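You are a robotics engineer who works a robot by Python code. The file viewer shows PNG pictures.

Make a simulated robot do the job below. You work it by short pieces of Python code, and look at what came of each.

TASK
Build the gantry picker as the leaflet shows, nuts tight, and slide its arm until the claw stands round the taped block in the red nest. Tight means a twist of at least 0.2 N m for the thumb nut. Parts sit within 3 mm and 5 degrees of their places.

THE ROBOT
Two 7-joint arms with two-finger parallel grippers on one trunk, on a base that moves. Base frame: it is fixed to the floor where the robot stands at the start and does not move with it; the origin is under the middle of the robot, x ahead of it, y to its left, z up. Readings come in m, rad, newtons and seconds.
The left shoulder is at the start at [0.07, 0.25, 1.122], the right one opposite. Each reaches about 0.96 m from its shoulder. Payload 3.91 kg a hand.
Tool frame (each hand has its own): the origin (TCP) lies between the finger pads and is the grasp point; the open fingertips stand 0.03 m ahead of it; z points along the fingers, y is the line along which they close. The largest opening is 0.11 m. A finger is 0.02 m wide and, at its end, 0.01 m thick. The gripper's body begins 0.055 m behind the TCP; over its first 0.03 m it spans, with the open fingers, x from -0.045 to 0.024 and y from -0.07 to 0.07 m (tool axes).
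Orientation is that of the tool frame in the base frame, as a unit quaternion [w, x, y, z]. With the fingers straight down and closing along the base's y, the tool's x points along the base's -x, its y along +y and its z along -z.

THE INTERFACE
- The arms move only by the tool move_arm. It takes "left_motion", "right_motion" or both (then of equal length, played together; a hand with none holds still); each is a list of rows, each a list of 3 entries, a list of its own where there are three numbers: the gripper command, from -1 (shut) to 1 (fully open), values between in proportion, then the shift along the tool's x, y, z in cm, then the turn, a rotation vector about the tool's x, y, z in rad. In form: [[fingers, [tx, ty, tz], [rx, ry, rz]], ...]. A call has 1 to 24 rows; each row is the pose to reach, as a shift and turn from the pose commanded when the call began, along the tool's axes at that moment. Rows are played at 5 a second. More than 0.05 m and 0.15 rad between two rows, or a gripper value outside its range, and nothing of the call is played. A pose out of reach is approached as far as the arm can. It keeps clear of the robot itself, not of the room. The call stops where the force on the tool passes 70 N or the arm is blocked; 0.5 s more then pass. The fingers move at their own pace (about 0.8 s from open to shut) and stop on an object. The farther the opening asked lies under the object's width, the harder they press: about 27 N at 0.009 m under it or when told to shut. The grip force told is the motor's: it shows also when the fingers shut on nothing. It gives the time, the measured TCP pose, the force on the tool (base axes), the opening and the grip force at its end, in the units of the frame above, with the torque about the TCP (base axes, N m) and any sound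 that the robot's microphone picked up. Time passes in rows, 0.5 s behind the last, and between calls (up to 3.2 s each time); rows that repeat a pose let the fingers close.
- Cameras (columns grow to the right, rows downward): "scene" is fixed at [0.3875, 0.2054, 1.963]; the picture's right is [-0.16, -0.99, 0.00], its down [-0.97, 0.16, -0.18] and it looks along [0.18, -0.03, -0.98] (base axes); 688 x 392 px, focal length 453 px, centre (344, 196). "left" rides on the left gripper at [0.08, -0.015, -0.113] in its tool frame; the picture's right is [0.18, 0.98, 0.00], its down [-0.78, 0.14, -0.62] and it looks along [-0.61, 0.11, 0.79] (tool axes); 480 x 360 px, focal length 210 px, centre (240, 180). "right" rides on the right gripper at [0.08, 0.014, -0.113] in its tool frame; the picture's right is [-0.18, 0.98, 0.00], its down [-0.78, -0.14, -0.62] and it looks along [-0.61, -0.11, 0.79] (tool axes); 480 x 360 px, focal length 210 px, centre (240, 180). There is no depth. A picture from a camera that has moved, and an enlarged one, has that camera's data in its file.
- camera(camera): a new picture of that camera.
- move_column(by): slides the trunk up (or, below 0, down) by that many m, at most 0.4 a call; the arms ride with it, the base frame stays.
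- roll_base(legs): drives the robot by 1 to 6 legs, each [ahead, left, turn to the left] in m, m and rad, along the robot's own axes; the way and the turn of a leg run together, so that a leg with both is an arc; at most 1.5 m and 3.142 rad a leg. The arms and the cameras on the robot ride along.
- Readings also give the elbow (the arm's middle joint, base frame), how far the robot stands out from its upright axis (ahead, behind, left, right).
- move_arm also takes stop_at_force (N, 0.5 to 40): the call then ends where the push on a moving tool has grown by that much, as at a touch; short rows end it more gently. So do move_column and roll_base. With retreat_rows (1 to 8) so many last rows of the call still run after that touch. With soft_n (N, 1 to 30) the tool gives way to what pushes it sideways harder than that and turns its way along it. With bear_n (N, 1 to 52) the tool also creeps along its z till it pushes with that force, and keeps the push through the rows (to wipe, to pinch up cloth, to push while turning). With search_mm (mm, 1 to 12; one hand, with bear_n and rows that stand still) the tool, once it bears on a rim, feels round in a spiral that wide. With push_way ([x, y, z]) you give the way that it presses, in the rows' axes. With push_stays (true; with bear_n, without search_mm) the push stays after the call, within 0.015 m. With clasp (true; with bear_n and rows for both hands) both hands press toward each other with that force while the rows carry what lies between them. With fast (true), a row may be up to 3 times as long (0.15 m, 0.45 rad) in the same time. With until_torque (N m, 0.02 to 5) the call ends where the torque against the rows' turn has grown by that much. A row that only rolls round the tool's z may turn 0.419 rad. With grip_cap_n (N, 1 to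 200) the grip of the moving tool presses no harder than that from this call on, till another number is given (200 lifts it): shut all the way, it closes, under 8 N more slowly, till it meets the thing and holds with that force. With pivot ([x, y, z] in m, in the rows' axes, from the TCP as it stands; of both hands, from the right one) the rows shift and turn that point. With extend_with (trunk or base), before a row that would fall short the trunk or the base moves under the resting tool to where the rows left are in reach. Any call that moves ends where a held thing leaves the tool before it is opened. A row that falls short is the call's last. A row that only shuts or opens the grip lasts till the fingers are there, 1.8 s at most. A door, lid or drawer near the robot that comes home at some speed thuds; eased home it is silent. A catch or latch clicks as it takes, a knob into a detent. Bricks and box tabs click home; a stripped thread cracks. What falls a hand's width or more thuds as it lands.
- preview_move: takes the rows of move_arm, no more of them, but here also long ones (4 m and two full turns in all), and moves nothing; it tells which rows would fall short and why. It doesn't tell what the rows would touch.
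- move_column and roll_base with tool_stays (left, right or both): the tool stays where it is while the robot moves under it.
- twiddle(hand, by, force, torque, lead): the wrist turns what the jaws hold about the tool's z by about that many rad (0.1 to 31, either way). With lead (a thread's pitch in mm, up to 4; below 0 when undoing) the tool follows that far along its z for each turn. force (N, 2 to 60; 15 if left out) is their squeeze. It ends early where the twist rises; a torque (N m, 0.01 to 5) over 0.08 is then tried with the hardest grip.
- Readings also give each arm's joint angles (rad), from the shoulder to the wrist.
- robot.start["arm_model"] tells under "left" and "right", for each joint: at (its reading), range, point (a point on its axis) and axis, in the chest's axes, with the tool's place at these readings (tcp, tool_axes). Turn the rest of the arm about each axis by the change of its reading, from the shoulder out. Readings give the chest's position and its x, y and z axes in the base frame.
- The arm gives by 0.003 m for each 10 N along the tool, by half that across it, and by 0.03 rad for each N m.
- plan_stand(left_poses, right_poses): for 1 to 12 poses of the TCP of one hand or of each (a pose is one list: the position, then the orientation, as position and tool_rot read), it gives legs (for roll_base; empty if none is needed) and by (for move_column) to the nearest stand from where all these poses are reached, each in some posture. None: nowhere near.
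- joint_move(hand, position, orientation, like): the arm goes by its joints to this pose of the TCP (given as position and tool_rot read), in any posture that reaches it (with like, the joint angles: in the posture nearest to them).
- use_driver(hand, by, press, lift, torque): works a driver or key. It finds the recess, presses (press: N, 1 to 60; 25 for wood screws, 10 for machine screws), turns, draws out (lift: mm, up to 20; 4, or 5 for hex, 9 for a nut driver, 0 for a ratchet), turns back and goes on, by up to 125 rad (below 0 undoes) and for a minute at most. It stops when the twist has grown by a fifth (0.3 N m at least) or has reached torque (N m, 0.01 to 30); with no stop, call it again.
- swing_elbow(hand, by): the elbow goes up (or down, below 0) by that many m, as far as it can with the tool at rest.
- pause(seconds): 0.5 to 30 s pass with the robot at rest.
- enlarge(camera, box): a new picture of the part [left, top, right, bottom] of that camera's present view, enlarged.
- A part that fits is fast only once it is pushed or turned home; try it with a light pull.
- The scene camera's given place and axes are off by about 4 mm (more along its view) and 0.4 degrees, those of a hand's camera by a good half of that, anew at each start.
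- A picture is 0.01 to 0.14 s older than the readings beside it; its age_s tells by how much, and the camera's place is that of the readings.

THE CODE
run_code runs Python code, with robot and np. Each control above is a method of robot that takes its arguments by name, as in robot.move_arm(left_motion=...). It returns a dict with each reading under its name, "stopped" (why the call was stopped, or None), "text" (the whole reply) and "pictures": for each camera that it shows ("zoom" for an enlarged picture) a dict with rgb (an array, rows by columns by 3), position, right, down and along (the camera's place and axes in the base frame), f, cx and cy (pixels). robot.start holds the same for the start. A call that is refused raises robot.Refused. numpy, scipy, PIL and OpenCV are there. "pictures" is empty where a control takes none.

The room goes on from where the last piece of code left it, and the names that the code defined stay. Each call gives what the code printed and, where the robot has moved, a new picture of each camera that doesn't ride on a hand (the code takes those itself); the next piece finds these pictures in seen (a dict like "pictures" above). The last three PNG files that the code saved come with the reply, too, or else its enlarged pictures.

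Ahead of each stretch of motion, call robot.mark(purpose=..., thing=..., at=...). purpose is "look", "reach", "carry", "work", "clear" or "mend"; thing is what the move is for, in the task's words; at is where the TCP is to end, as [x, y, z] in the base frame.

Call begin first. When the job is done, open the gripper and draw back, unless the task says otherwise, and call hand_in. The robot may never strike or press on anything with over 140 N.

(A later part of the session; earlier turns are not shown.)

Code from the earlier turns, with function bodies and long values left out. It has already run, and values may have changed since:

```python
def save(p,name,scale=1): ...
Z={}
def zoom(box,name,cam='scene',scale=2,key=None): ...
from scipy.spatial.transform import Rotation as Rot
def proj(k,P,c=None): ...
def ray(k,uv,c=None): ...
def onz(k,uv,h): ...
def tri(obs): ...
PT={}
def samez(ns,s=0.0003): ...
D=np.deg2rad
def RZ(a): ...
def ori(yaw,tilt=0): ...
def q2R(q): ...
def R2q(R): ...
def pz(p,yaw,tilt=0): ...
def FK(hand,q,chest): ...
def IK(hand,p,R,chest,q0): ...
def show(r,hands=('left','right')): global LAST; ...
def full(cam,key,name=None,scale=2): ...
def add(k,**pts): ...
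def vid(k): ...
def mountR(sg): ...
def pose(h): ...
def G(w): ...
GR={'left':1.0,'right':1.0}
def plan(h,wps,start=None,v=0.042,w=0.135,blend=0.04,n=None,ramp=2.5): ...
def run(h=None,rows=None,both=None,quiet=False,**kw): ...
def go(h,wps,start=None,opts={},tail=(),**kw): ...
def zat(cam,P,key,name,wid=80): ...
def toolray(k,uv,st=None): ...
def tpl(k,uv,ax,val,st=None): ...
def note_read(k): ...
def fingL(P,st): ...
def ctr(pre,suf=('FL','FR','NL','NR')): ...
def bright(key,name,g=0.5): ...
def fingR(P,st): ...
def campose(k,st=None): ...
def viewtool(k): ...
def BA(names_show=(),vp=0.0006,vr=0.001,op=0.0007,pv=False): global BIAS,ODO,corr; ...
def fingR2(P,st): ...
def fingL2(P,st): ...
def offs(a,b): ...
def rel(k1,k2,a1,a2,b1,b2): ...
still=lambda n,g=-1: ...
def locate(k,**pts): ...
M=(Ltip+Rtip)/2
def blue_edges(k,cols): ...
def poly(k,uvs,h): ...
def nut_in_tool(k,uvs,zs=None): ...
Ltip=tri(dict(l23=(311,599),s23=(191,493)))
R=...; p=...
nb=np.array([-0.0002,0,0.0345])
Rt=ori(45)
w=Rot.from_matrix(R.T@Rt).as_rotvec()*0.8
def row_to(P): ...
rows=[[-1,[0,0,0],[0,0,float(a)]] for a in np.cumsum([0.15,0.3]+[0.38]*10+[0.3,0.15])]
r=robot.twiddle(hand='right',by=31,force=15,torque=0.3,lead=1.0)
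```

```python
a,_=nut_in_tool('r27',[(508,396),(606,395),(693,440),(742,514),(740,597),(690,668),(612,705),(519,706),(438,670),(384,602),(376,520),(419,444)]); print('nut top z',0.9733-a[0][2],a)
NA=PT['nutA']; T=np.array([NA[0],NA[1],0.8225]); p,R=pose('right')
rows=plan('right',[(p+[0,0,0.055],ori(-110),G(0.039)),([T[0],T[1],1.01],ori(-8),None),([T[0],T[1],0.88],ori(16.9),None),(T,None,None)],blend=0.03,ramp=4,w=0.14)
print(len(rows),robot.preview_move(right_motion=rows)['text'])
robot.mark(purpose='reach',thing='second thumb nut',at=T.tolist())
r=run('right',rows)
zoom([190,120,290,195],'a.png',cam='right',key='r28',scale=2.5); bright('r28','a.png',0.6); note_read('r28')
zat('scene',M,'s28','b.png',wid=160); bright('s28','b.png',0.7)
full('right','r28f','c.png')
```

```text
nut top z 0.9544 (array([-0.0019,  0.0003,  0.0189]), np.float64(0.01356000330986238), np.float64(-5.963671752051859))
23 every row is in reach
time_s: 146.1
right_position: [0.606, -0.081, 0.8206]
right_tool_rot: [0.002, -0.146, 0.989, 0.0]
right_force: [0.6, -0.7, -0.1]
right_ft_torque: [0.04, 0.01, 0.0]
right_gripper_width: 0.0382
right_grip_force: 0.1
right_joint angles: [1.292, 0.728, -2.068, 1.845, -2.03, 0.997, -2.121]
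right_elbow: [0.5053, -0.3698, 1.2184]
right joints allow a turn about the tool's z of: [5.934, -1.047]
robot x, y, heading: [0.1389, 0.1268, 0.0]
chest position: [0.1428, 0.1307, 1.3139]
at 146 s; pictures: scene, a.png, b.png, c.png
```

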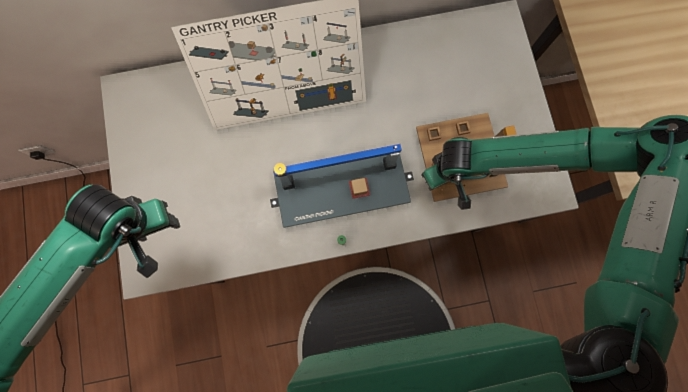

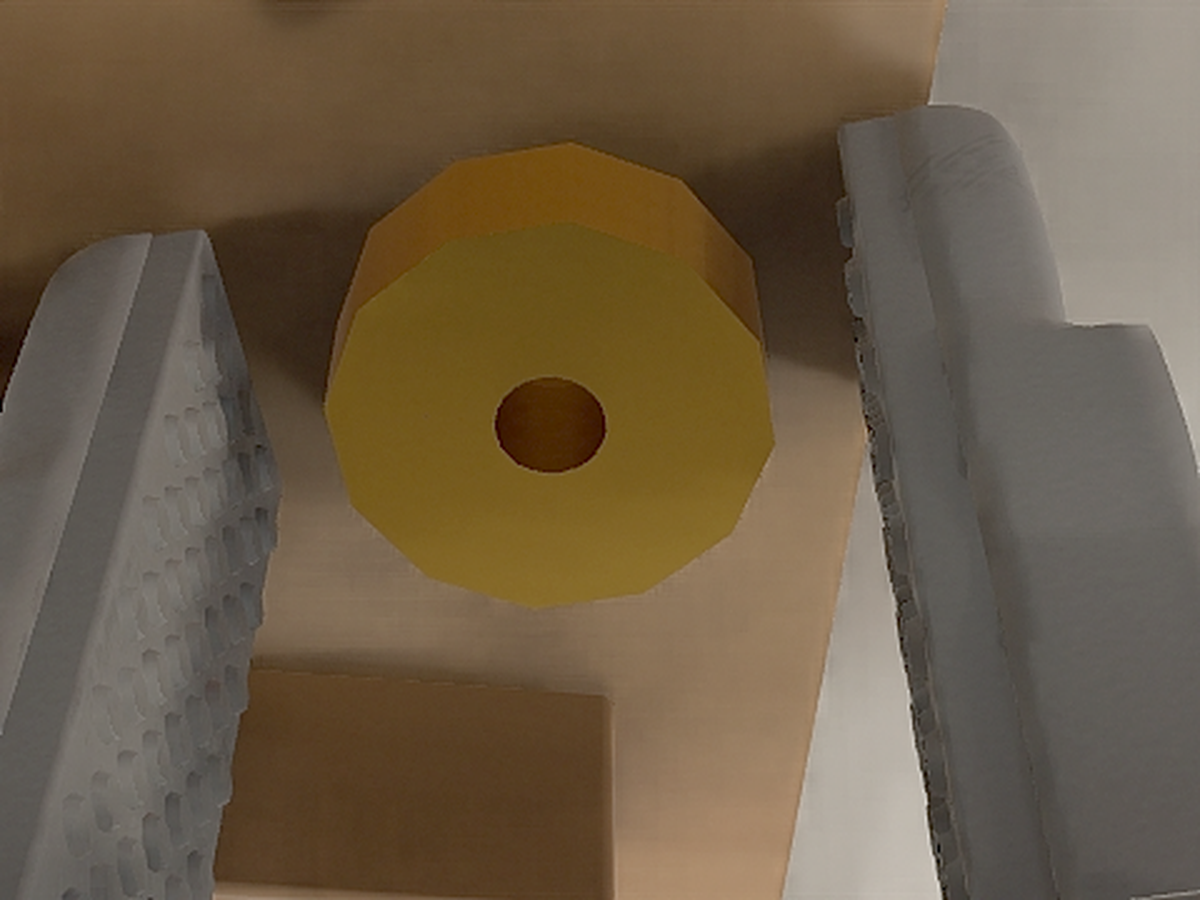

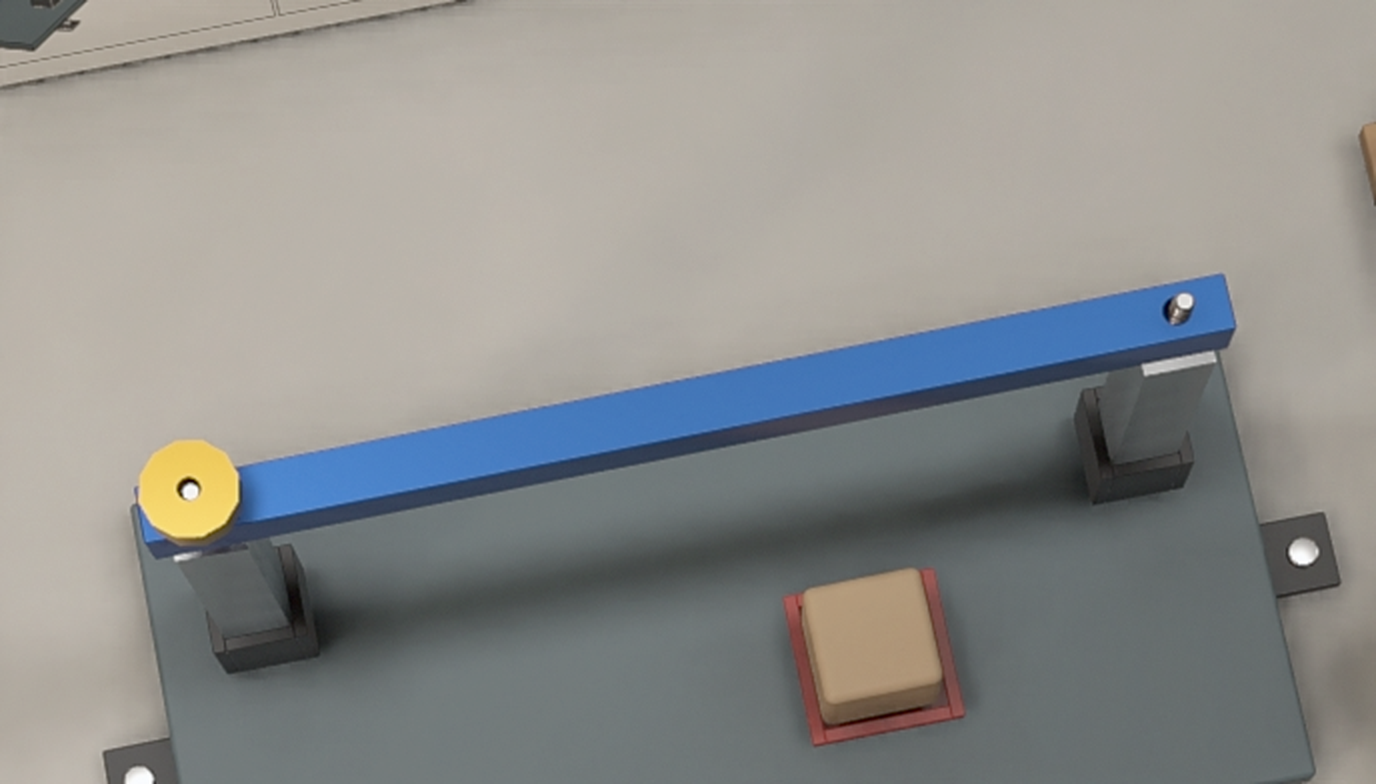

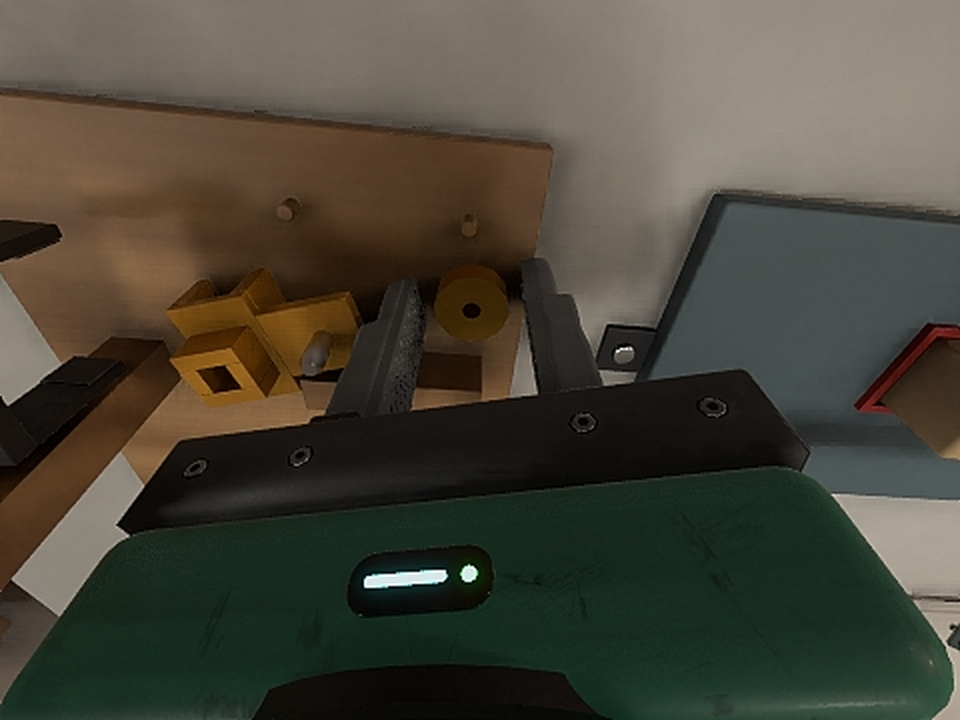

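```python
p,R=viewtool('r28'); zs=(p[2]+0.8206)/2-0.8035
a,b=nut_in_tool('r28',[(568,220),(684,256),(760,342),(776,442),(734,533),(648,592),(538,609),(428,578),(350,503),(323,404),(358,305),(449,236)],zs); print(a,b)
c=(a[0]+b[0])/2*100; assert np.abs(c[:2]).max()<0.3
zoom([70,120,190,210],'c.png',cam='right',key='r28_car',scale=2.5); bright('r28_car','c.png',0.6)
Rtip=onz('s28',(1184,301),0.9507); print(Rtip)
r=run('right',[[G(0.033),[c[0],c[1],-0.05],[0,0,0]],[-1,[c[0],c[1],-0.05],[0,0,0]]])
assert 0.023<r['right_gripper_width']<0.028
p,R=pose('right'); T=np.array([Rtip[0],Rtip[1],0.990])
robot.mark(purpose='carry',thing='second thumb nut',at=[float(T[0]),float(T[1]),0.978])
r=go('right',[([p[0],p[1],1.02],None,None),([T[0],T[1],1.02],ori(20),None),(T,None,None)],blend=0.04,ramp=4)
zoom([190,120,290,195],'a.png',cam='right',key='r29',scale=2.5); bright('r29','a.png',0.6); note_read('r29')
zoom([190,65,290,140],'b.png',cam='right',key='r29_p',scale=2.5); bright('r29_p','b.png',0.5)
for n in ('sRNR','sRNL','sRFR','sRNRb','sRNLb'): print(n,proj('r29_p',PT[n]))
```

```text
(array([-0.0003,  0.0005,  0.0171]), np.float64(0.01355970174896559), np.float64(-14.969155296178403)) (array([-0.0002,  0.0005,  0.017 ]), np.float64(0.013544446356274234), np.float64(-14.969155296178398))
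[0.6717 0.04   0.9507]
time_s: 147.1
right_position: [0.6067, -0.0787, 0.8221]
right_tool_rot: [0.002, -0.146, 0.989, -0.001]
right_force: [0.6, -0.4, 0.4]
right_ft_torque: [-0.02, -0.02, -0.01]
right_gripper_width: 0.0253
right_grip_force: 27.1
right_joint angles: [1.292, 0.724, -2.066, 1.847, -2.028, 1.0, -2.119]
right_elbow: [0.5053, -0.3723, 1.219]
right joints allow a turn about the tool's z of: [5.934, -1.047]
robot x, y, heading: [0.1389, 0.1269, 0.0]
chest position: [0.1429, 0.1308, 1.3138]
time_s: 150.0
right_position: [0.6712, 0.039, 0.9894]
right_tool_rot: [-0.001, -0.174, 0.985, 0.003]
right_force: [0.4, 0.2, 0.1]
right_ft_torque: [0.0, -0.04, 0.01]
right_gripper_width: 0.0253
right_grip_force: 27.3
right_joint angles: [1.541, 0.517, -1.887, 1.829, -1.682, 1.251, -2.157]
right_elbow: [0.5667, -0.3025, 1.2949]
right joints allow a turn about the tool's z of: [5.236, -0.698]
robot x, y, heading: [0.1388, 0.1268, 0.0]
chest position: [0.1431, 0.131, 1.3139]
sRNR [437.2866 182.7719]
sRNL [710.3952 227.2891]
sRFR [408.6419 458.6074]
sRNRb [450.3506 115.2038]
sRNLb [699.2524 155.6779]
at 150 s; pictures: scene, c.png, a.png, b.png
```

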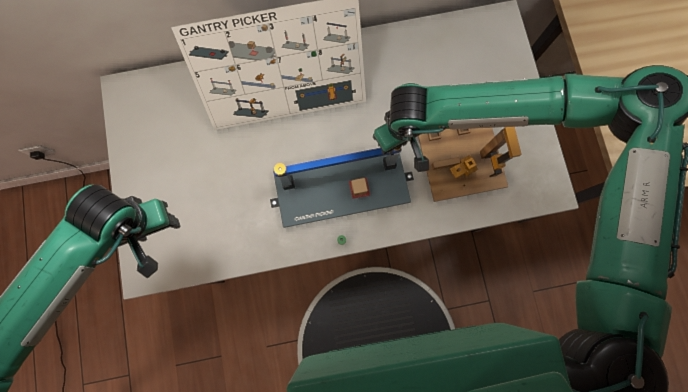

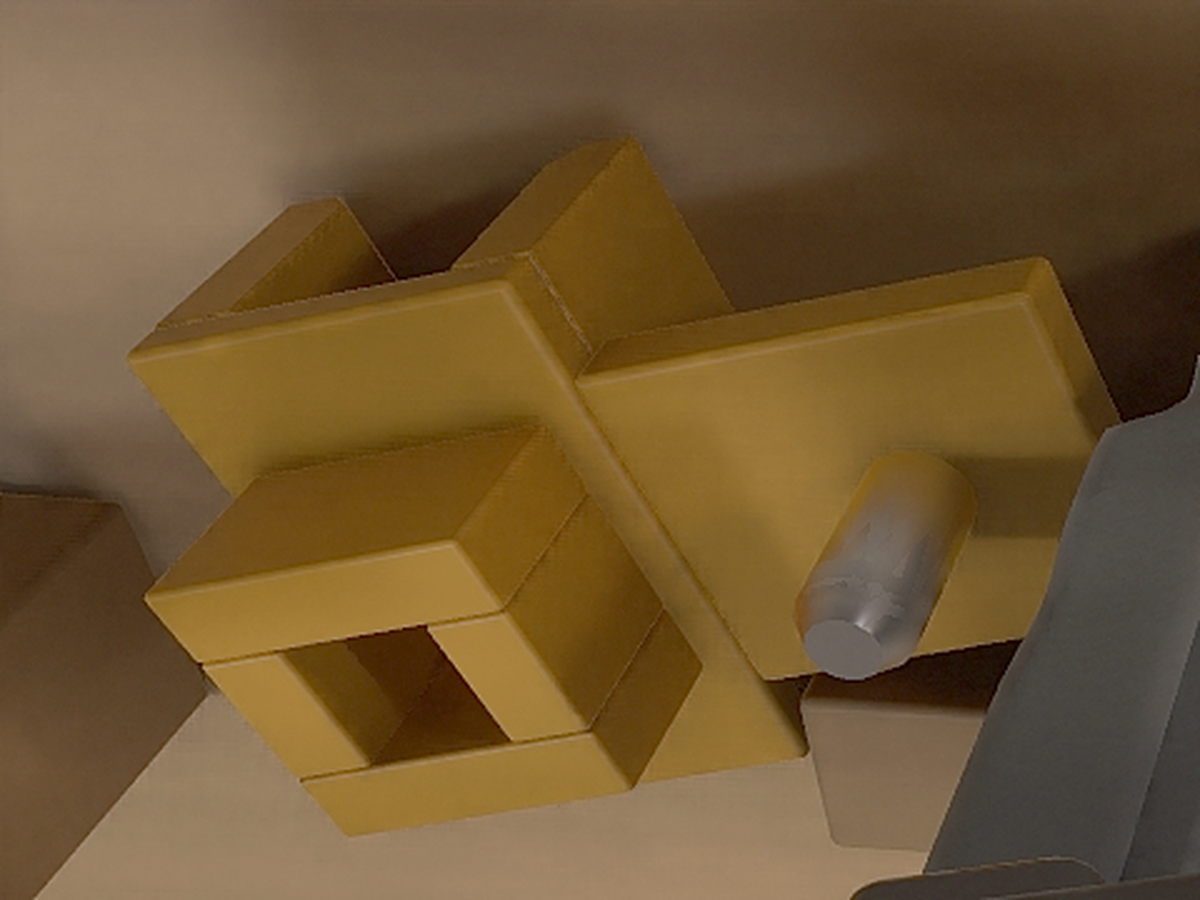

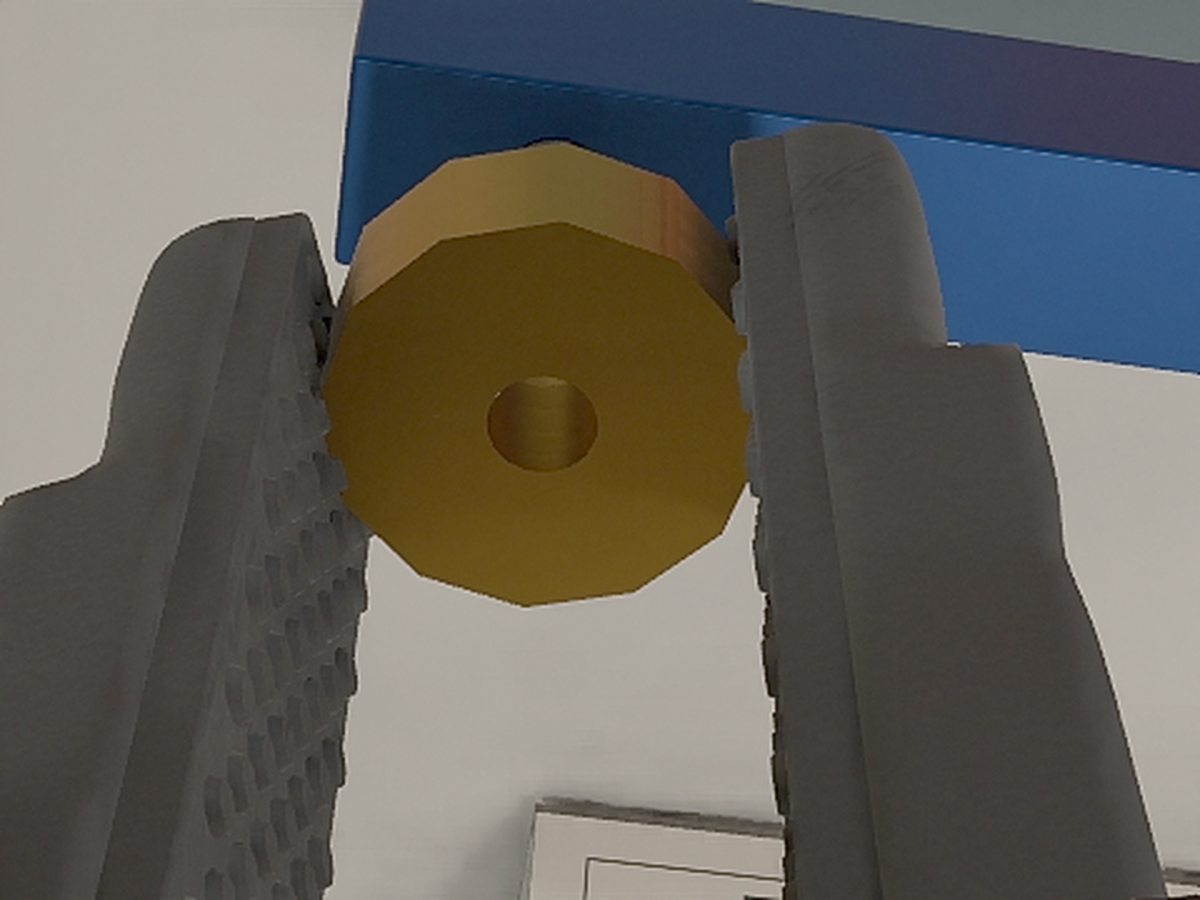

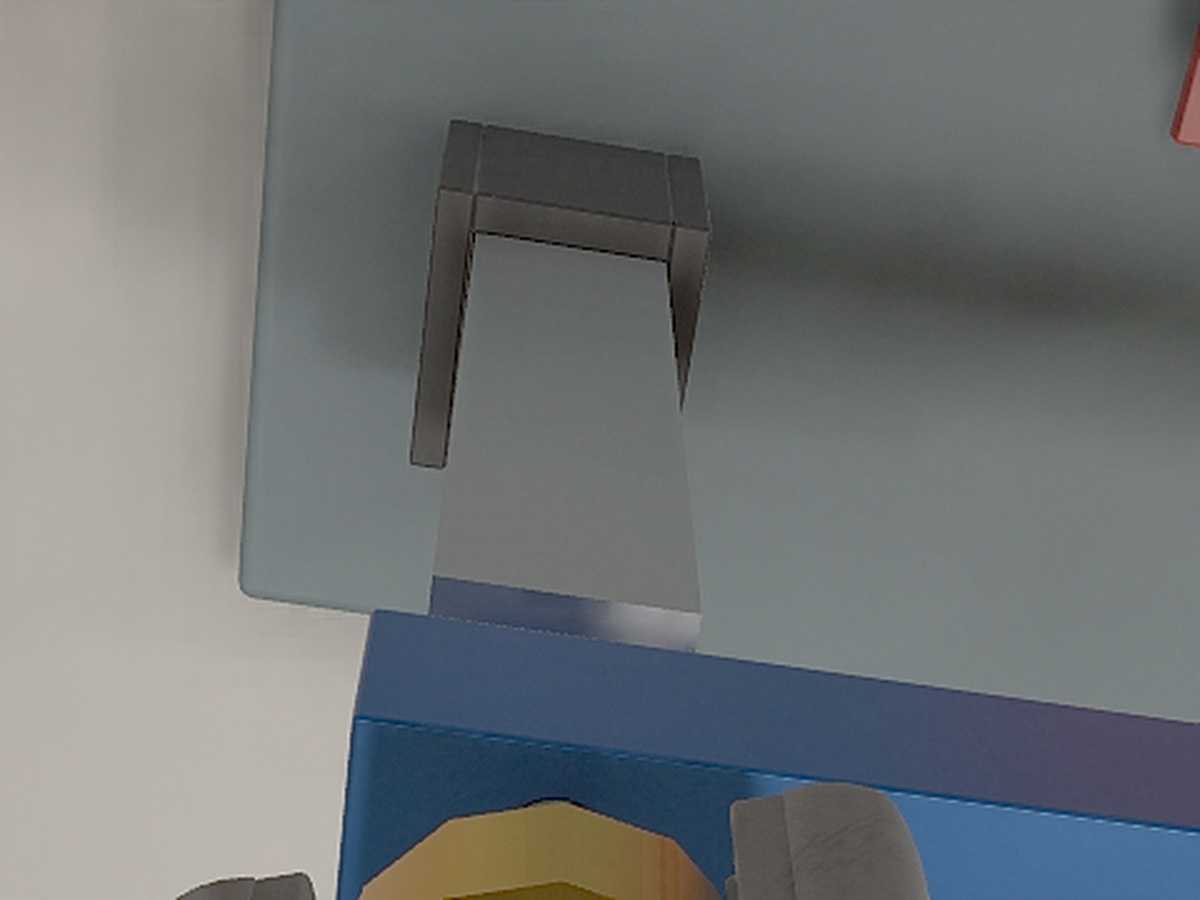

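```python
p,R=locate('r29_p',sRNR=(439,186),sRNL=(711,230),sRFR=(409,463),sRNRb=(451,119),sRNLb=(700,159)); print(p,R)
a=onz('r29_p',(433,575),0.9201);b=onz('r29_p',(701,613),0.9201); d=(b-a)/np.linalg.norm(b-a); pc=(a+b)/2+0.01*np.array([d[1],-d[0],0]); print(np.linalg.norm(b-a),pc,Rtip)
nb=tpl('r29',(542.5,424),2,0.018); print(nb); nb[2]+=0.0158
tip=np.r_[(pc[:2]+Rtip[:2])/2,0.9507]
Rt=ori(20); w=Rot.from_matrix(R.T@Rt).as_rotvec()*0.5
rows=[row_to(tip+[0,0,dz]) for dz in (0.004,0.002,0.0005,-0.001,-0.0025,-0.004,-0.0055,-0.0065,-0.0075,-0.0085,-0.0095)]
print(rows[0]); assert np.abs(rows[0][1][:2]).max()<0.25
r=run('right',rows,stop_at_force=3)
if r['right_position'][2]<0.9805:
    robot.mark(purpose='work',thing='second thumb nut',at=[float(tip[0]),float(tip[1]),0.974])
    rows=[[-1,[0,0,0],[0,0,float(a)]] for a in np.cumsum([0.15,0.3]+[0.38]*9+[0.3,0.15])]
    r=run('right',rows,bear_n=3,until_torque=0.15)
zoom([180,100,300,190],'a.png',cam='right',key='r30',scale=2.5); bright('r30','a.png',0.6); print(viewtool('r30'))
full('right','r30f','b.png')
```

```text
r29_p [-0.22 -0.13 -0.23 -0.    0.18 -0.08] [-0.9  0.4  0.3  0.9  0.5 -1.   0.1 -0.4  0.  -0. ]
[0.6711 0.0402 0.9902] [[-0.9384 -0.3455 -0.0009]
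 [-0.3455  0.9384  0.005 ]
 [-0.0009  0.0049 -1.    ]]
0.019972971157837992 [0.6714 0.0402 0.9201] [0.6717 0.04   0.9507]
[-0.0007 -0.0001  0.018 ]
[-1, [0.033200837506099506, -0.009569803268517302, 0.16775229675971484], [0.002475650673479731, 0.0004531294446604961, 0.001827513967149813]]
time_s: 152.6
right_position: [0.6702, 0.0382, 0.9776]
right_tool_rot: [-0.001, -0.174, 0.985, 0.003]
right_force: [0.3, -0.2, 0.5]
right_ft_torque: [-0.04, -0.04, 0.0]
right_gripper_width: 0.025
right_grip_force: 27.0
right_joint angles: [1.534, 0.508, -1.913, 1.817, -1.695, 1.225, -2.155]
right_elbow: [0.5669, -0.297, 1.2942]
right joints allow a turn about the tool's z of: [5.236, -0.698]
robot x, y, heading: [0.1389, 0.1269, 0.0]
chest position: [0.1428, 0.1313, 1.3133]
stopped in row 10 (right hand): the force on the tool changed by as much as was asked; the commanded pose now lies on the row's line, as far along as the tool got
time_s: 155.8
right_position: [0.6716, 0.0391, 0.9775]
right_tool_rot: [0.0, 0.915, -0.403, 0.0]
right_force: [1.0, 0.3, 2.0]
right_ft_torque: [0.0, -0.01, 0.04]
right_gripper_width: 0.0245
right_grip_force: 27.1
right_joint angles: [1.267, 0.546, -1.578, 1.817, -1.866, 1.475, 2.117]
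right_elbow: [0.5425, -0.3081, 1.2105]
right joints allow a turn about the tool's z of: [0.873, -5.061]
robot x, y, heading: [0.1389, 0.1269, 0.0]
chest position: [0.1426, 0.1313, 1.3133]
(array([0.6716, 0.0404, 0.9757]), array([[ 0.6748, -0.738 ,  0.0005],
       [-0.738 , -0.6748, -0.0001],
       [ 0.0004, -0.0003, -1.    ]]))
at 156 s; pictures: scene, a.png, b.png
```

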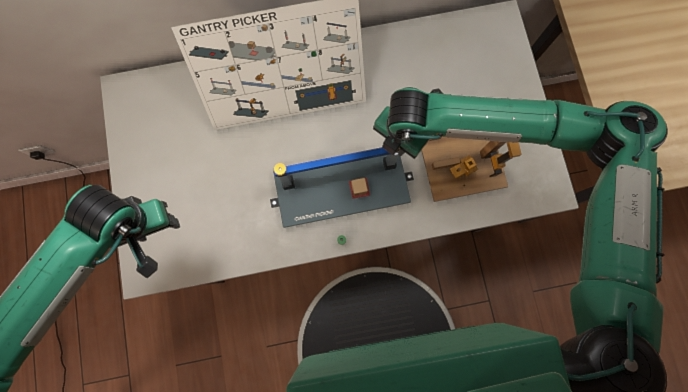

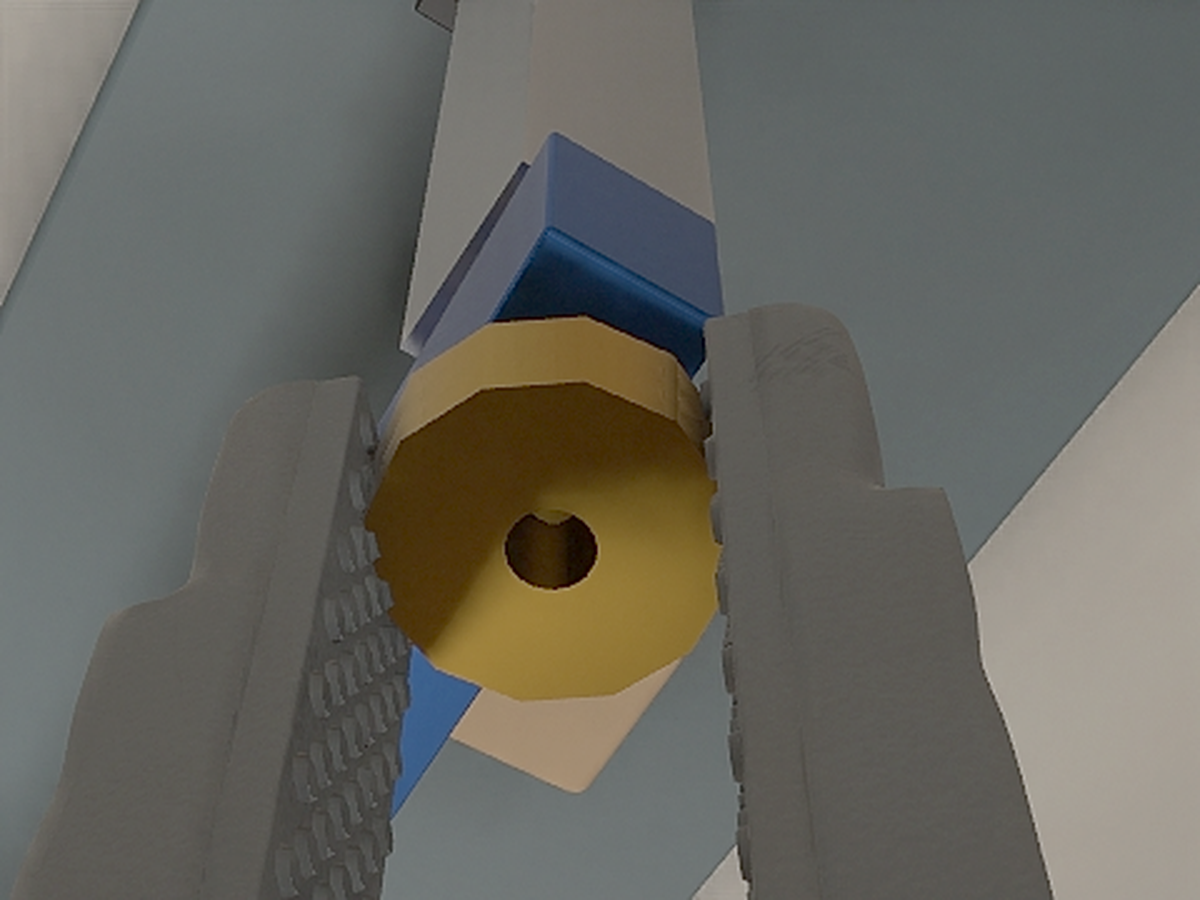

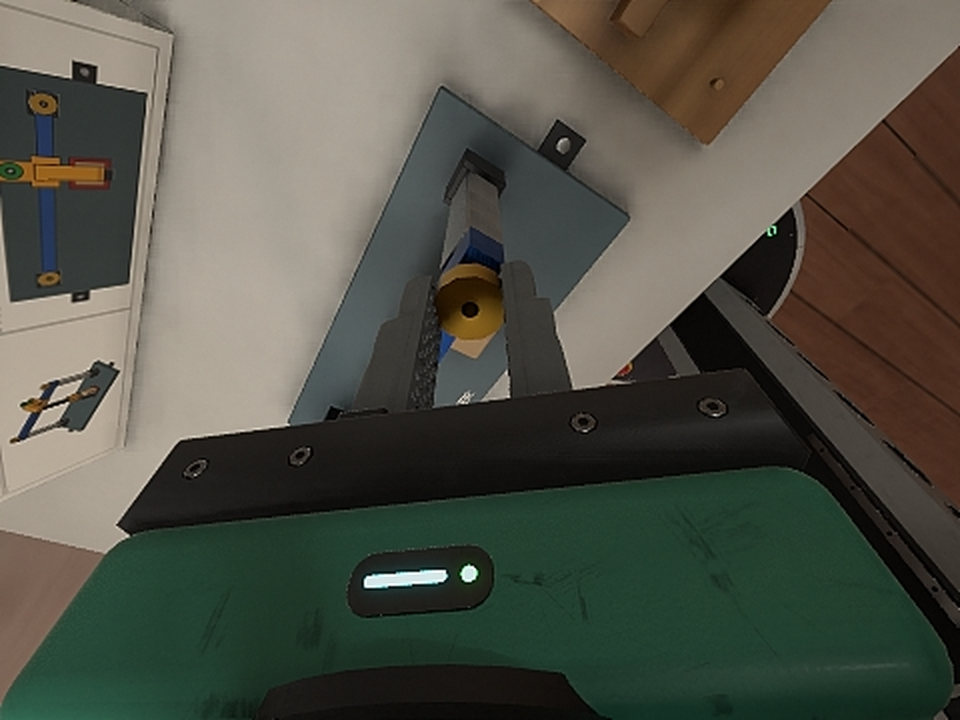

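```python
r=robot.twiddle(hand='right',by=31,force=15,torque=0.3,lead=1.0); show(r,('right',))
GR['right']=G(r['right_gripper_width'])
zoom([180,100,300,190],'a.png',cam='right',key='r31',scale=2.5); bright('r31','a.png',0.6); print(viewtool('r31'))
full('right','r31f','b.png')
```

```text
time_s: 214.4
right_position: [0.6717, 0.0381, 0.9743]
right_tool_rot: [0.0, 0.906, 0.424, -0.006]
right_force: [-0.6, -0.1, 0.0]
right_mean force: [0.55, 0.02, 0.0]
right_ft_torque: [-0.03, 0.0, -0.02]
right_gripper_width: 0.0384
right_grip_force: 0.0
right_joint angles: [1.145, 0.534, -1.424, 1.808, -1.937, 1.587, 0.372]
right_elbow: [0.5353, -0.3046, 1.1721]
robot x, y, heading: [0.1389, 0.1268, 0.0]
chest position: [0.1426, 0.1313, 1.3133]
fingers rolled: 21.276
strokes: 10
stopped: the twist at the wrist rose to the torque asked for
(array([0.6718, 0.0403, 0.9753]), array([[ 0.6423,  0.7664, -0.0104],
       [ 0.7664, -0.6424, -0.0037],
       [-0.0096, -0.0056, -0.9999]]))
at 214 s; pictures: scene, a.png, b.png
```

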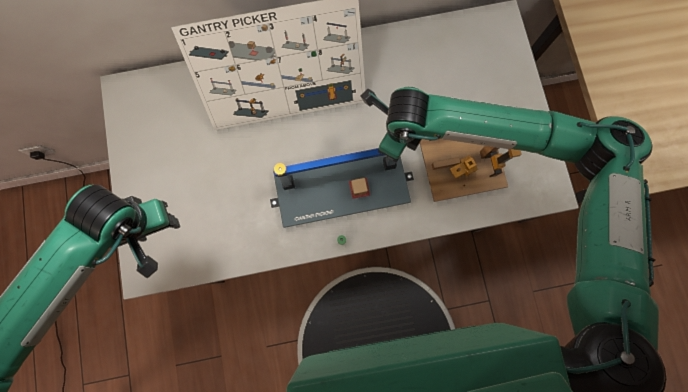

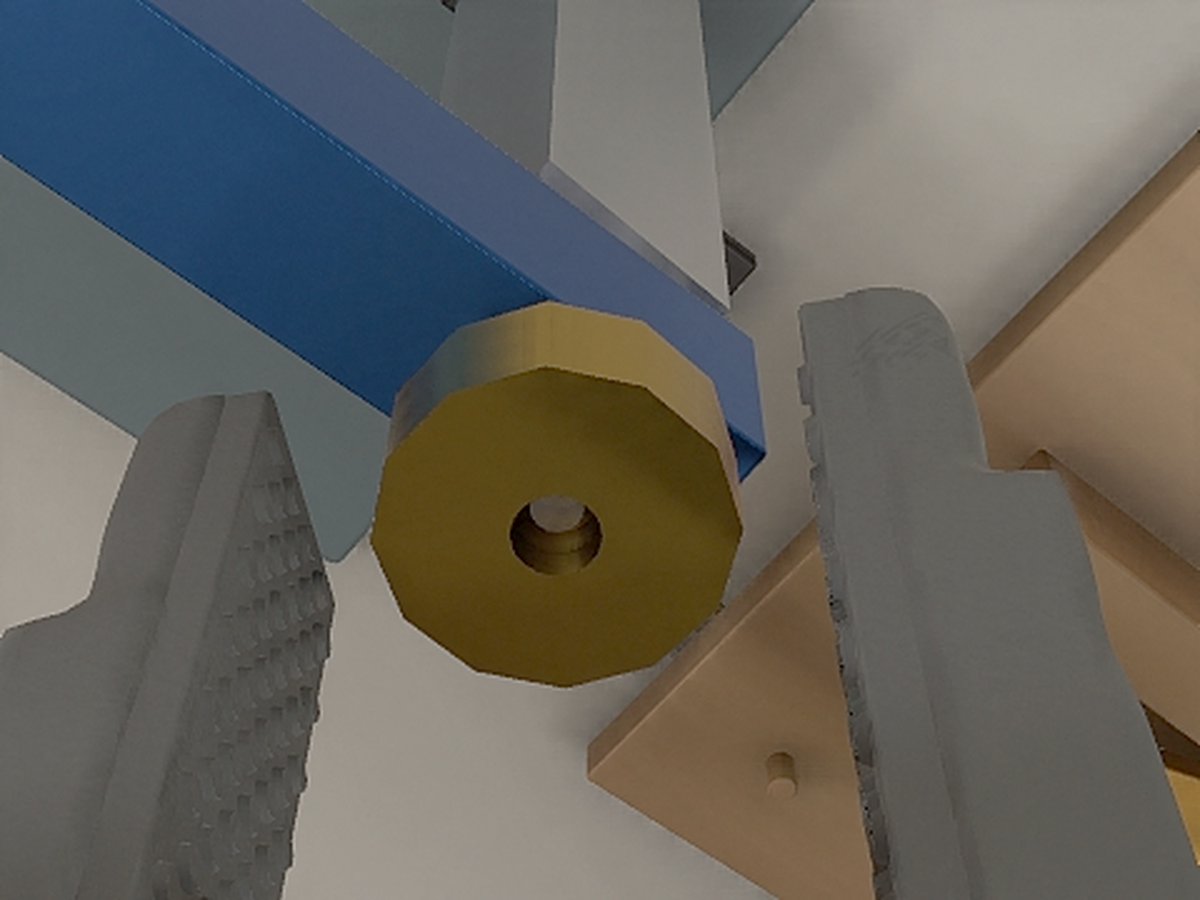

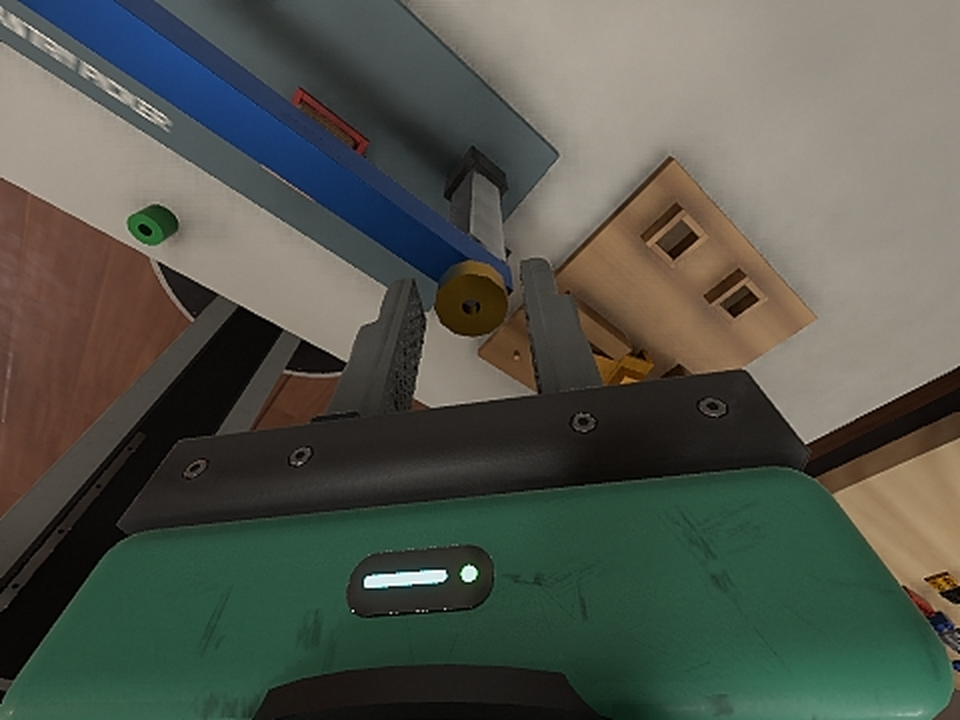

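```python
add('r28_car',cH=(127,357),cJ=(507,280),cF=(1027,295),cC=(143,599),cD=(454,541),cA=(632,789),cB=(349,837),cpin=(843,649)); add('r28',nutA=(551,425))
z=robot.enlarge(camera='right',box=[36,82,116,142])['pictures']['zoom']; z['scale']=2.5; Z['r31_g']=z; save(z,'a.png',2.5); save(Z['r20_g'],'b.png',2.5)
BA(['cpin','cA','cB','cC','cD','cH','cG','cJ'])
CS=np.mean([PT['c'+s] for s in 'ABCD'],0); d=PT['cG']-PT['cH']; d2=PT['cpin']-CS; d3=(PT['cE']+PT['cF'])/2-CS
print(CS,np.degrees(np.arctan2(d[1],d[0])),np.degrees(np.arctan2(d2[1],d2[0])),np.degrees(np.arctan2(d3[1],d3[0])),np.linalg.norm(d2[:2]))
print('socket inner',[onz('r28_car',uv,CS[2])-CS for uv in [(280,652),(426,625),(511,742),(371,767)]])
def boxpts(lo,hi,n=7): return np.stack(np.meshgrid(*[np.linspace(a,b,n) for a,b in zip(lo,hi)]),-1).reshape(-1,3)
HAND=np.vstack([boxpts((-.045,-.065,-.135),(.024,.065,-.055),11),boxpts((-.04,-.04,-.23),(.04,.04,-.135)),boxpts((.065,-.01,-.15),(.11,.04,-.10)),boxpts((-.012,-.037,-.055),(.012,.037,.03))])
BOX={'armpart':((.585,-.232,.788),(.67,-.202,.986)),'gantry':((.650,.024,.79),(.686,.326,.956))}
def bd(P,b): return np.linalg.norm(np.maximum(0,np.maximum(np.array(b[0])-P,P-np.array(b[1]))),axis=-1).min()
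def clear(path,pts=HAND): return {n:np.round([bd(p+pts@R.T,b) for p,R in path],3) for n,b in BOX.items()}
CY=-71.6; Rc=ori(CY,-24); tail=np.array([np.cos(D(CY+180)),np.sin(D(CY+180)),0])
tipc=np.r_[CS[:2],0.8158]-0.002*tail; Tc=tipc-0.03*Rc[:,2]; print(Tc)
p,R=pose('right')
rows=plan('right',[(p+[0,0,0.05],ori(-122),G(0.038)),(Tc-0.16*Rc[:,2]+[0,-0.015,0.01],ori(CY,-20),None),(Tc-0.07*Rc[:,2],Rc,None),(Tc-0.012*Rc[:,2],None,None)],blend=0.03,ramp=4,v=0.035)
print(len(rows),clear(plan.path),robot.preview_move(right_motion=rows)['text'])
wr=Tc-0.19*Rc[:,2]
for el in ([0.47,-0.38,1.08],[0.47,-0.38,1.13]): print('forearm axis dist',bd(wr+np.linspace(0,1,50)[:,None]*(np.array(el)-wr),BOX['armpart']))
```

```text
cpin [ 0.621  -0.1305  0.8271] [0.8 0.8 1. ] {'s_tray_bot': [0.4, 0.6], 'l_tray': [0.6, -0.8], 'r_tray': [-0.4, 0.9], 'r1_car': [0.6, -0.1], 'r17_arm': [-0.1, -0.6], 'r15_car': [0.0, 0.8], 'r28_car': [-0.2, 0.0]}
cA [ 0.6389 -0.1485  0.8238] [0.9 0.8 1. ] {'s_tray_bot': [-1.4, -1.0], 'l_tray': [0.6, -1.4], 'r1_car': [-0.1, 0.8], 'r17_arm': [0.0, 0.3], 'r15_car': [-0.1, -0.6], 'r28_car': [-0.7, 0.1]}
cB [ 0.6463 -0.1697  0.8238] [0.9 0.8 1. ] {'s_tray_bot': [-0.4, 0.1], 'l_tray': [1.9, -0.5], 'r1_car': [-0.7, 1.6], 'r17_arm': [-0.2, -0.7], 'r15_car': [-0.0, -0.6], 'r28_car': [-0.8, 0.8]}
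cC [ 0.6249 -0.1769  0.8239] [0.9 0.8 1. ] {'s_tray_bot': [0.0, 2.5], 'l_tray': [-2.1, -0.2], 'r_tray': [2.1, 0.5], 'r1_car': [-1.6, 0.1], 'r17_arm': [-0.0, 0.5], 'r15_car': [0.8, 0.8], 'r28_car': [0.8, -0.6]}
cD [ 0.6178 -0.1557  0.8236] [0.9 0.8 1. ] {'s_tray_bot': [0.5, 0.7], 'l_tray': [1.3, 0.0], 'r_tray': [0.8, -0.5], 'r1_car': [0.6, -0.5], 'r17_arm': [0.2, 0.6], 'r15_car': [-1.1, 1.3], 'r28_car': [-0.4, -0.9]}
cG [ 0.6572 -0.1691  0.8097] [0.9 0.8 1. ] {'s_tray_bot': [-1.6, -0.5], 'l_tray': [1.3, 0.6], 'r_tray': [-1.8, 2.4], 'r1_car': [0.3, 1.0], 'r17_arm': [-0.3, -0.8], 'r15_car': [-1.0, -1.4]}
cH [ 0.6158 -0.1828  0.8099] [0.9 0.8 1. ] {'s_tray_bot': [-1.1, 0.3], 'l_tray': [-0.9, 0.1], 'r_tray': [-1.8, 1.1], 'r1_car': [-0.0, -1.1], 'r17_arm': [0.3, 0.6], 'r15_car': [1.0, -1.8], 'r28_car': [-0.7, 1.5]}
cJ [ 0.6066 -0.1557  0.8097] [0.9 0.8 1. ] {'l_tray': [-1.8, 0.8], 'r_tray': [-1.0, -0.9], 'r1_car': [-0.7, -0.7], 'r28_car': [2.0, 0.6]}
mount [[ 0.92 -1.11  7.8   1.99 -3.58  4.71]
 [-2.11  0.8  -0.37  3.32 -0.95  1.03]
 [ 3.    1.39  3.22 -2.41  3.7  -5.16]] odo [-0.1282 -0.0561  0.0831] bias [[ 0.3623 -0.2268  0.2154]
 [-0.5051  0.3549 -0.0421]] cost 146.36352540250098
[ 0.632  -0.1627  0.8238] 18.309504880087985 108.85028458912461 108.72453089422811 0.03401774265222478
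socket inner [array([-0.0032, -0.0068,  0.    ]), array([-0.0069,  0.0036,  0.    ]), array([0.0033, 0.0068, 0.    ]), array([ 0.007 , -0.0035,  0.    ])]
[ 0.6288 -0.153   0.8432]
17 {'armpart': array([0.173, 0.177, 0.185, 0.186, 0.178, 0.165, 0.147, 0.129, 0.102, 0.078, 0.059, 0.051, 0.042, 0.033, 0.026, 0.021, 0.019]), 'gantry': array([0.   , 0.004, 0.023, 0.034, 0.032, 0.04 , 0.057, 0.076, 0.093, 0.105, 0.089, 0.057, 0.037, 0.036, 0.036, 0.036, 0.036])} every row is in reach
forearm axis dist 0.06190892785178253
forearm axis dist 0.07535634460068599
at 214 s; pictures: scene, a.png, b.png
```

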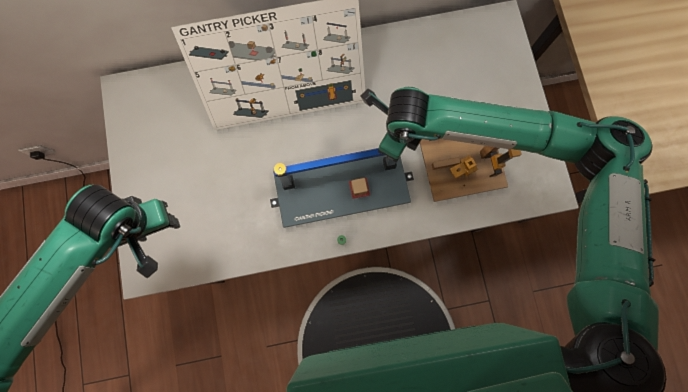

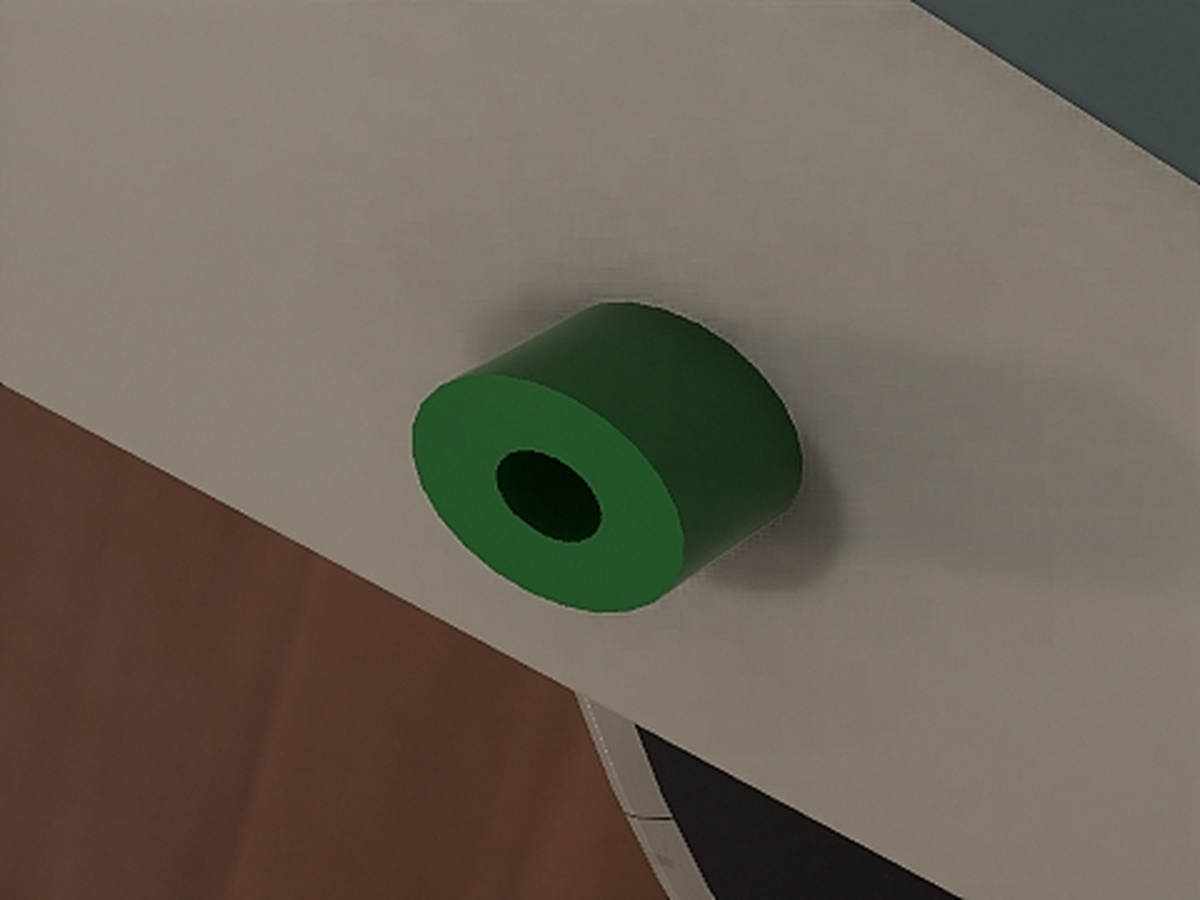

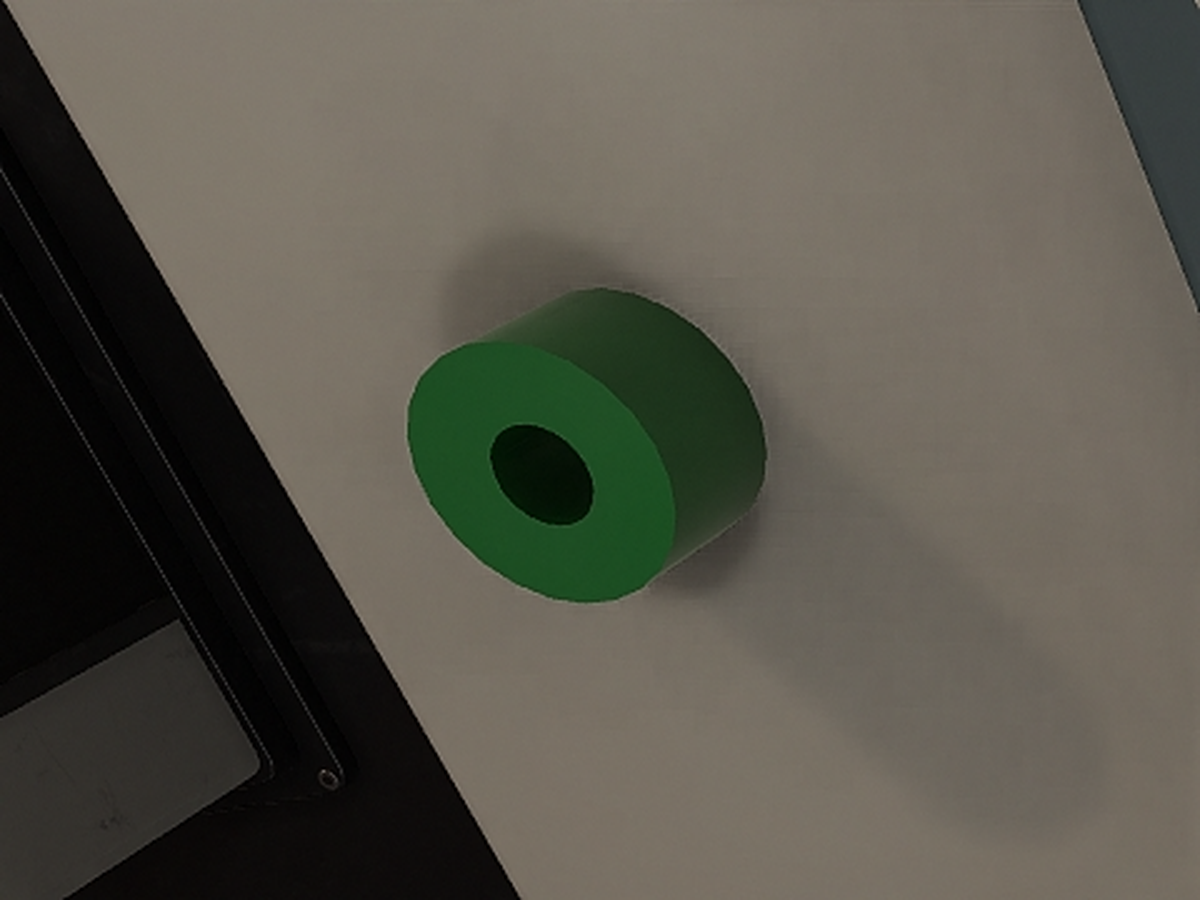

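```python
add('r31_g',green=(549,496)); add('r20_g',green=(542,474)); note_read('r31_g')
robot.mark(purpose='reach',thing='orange carriage',at=Tc.tolist())
r=run('right',rows)
zoom([160,70,320,190],'a.png',cam='right',key='r32',scale=2.5); bright('r32','a.png',0.6); note_read('r32'); print(viewtool('r32'))
full('right','r32f','b.png')
zat('scene',M,'s32','c.png',wid=160); bright('s32','c.png',0.7)
for n in ('cpin','cA','cB','cC','cD','cE','cF','cH','cG'): print(n,proj('r32',PT[n]))
```

```text
time_s: 218.2
right_position: [0.6279, -0.1487, 0.8539]
right_tool_rot: [0.167, 0.571, 0.795, -0.119]
right_force: [0.0, -0.3, 0.8]
right_ft_torque: [0.0, 0.04, 0.01]
right_gripper_width: 0.0384
right_grip_force: 0.0
right_joint angles: [1.11, 0.791, -1.787, 1.885, -2.335, 1.511, -0.604]
right_elbow: [0.4722, -0.3878, 1.179]
right joints allow a turn about the tool's z of: [4.189, -2.618]
robot x, y, heading: [0.1389, 0.1268, 0.0]
chest position: [0.1423, 0.1314, 1.314]
(array([ 0.6277, -0.1471,  0.8546]), array([[-0.2915,  0.9478,  0.1295],
       [ 0.8676,  0.3189, -0.3815],
       [-0.4029,  0.0011, -0.9153]]))
cpin [490.6449 360.4619]
cA [652.4171 483.8393]
cB [680.8666 616.2256]
cC [481.0356 646.7353]
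cD [430.6798 518.3771]
cE [611.3748  53.0815]
cF [285.5148 113.5094]
cH [395.3287 575.7926]
cG [762.1166 517.8954]
at 218 s; pictures: scene, a.png, b.png, c.png
```

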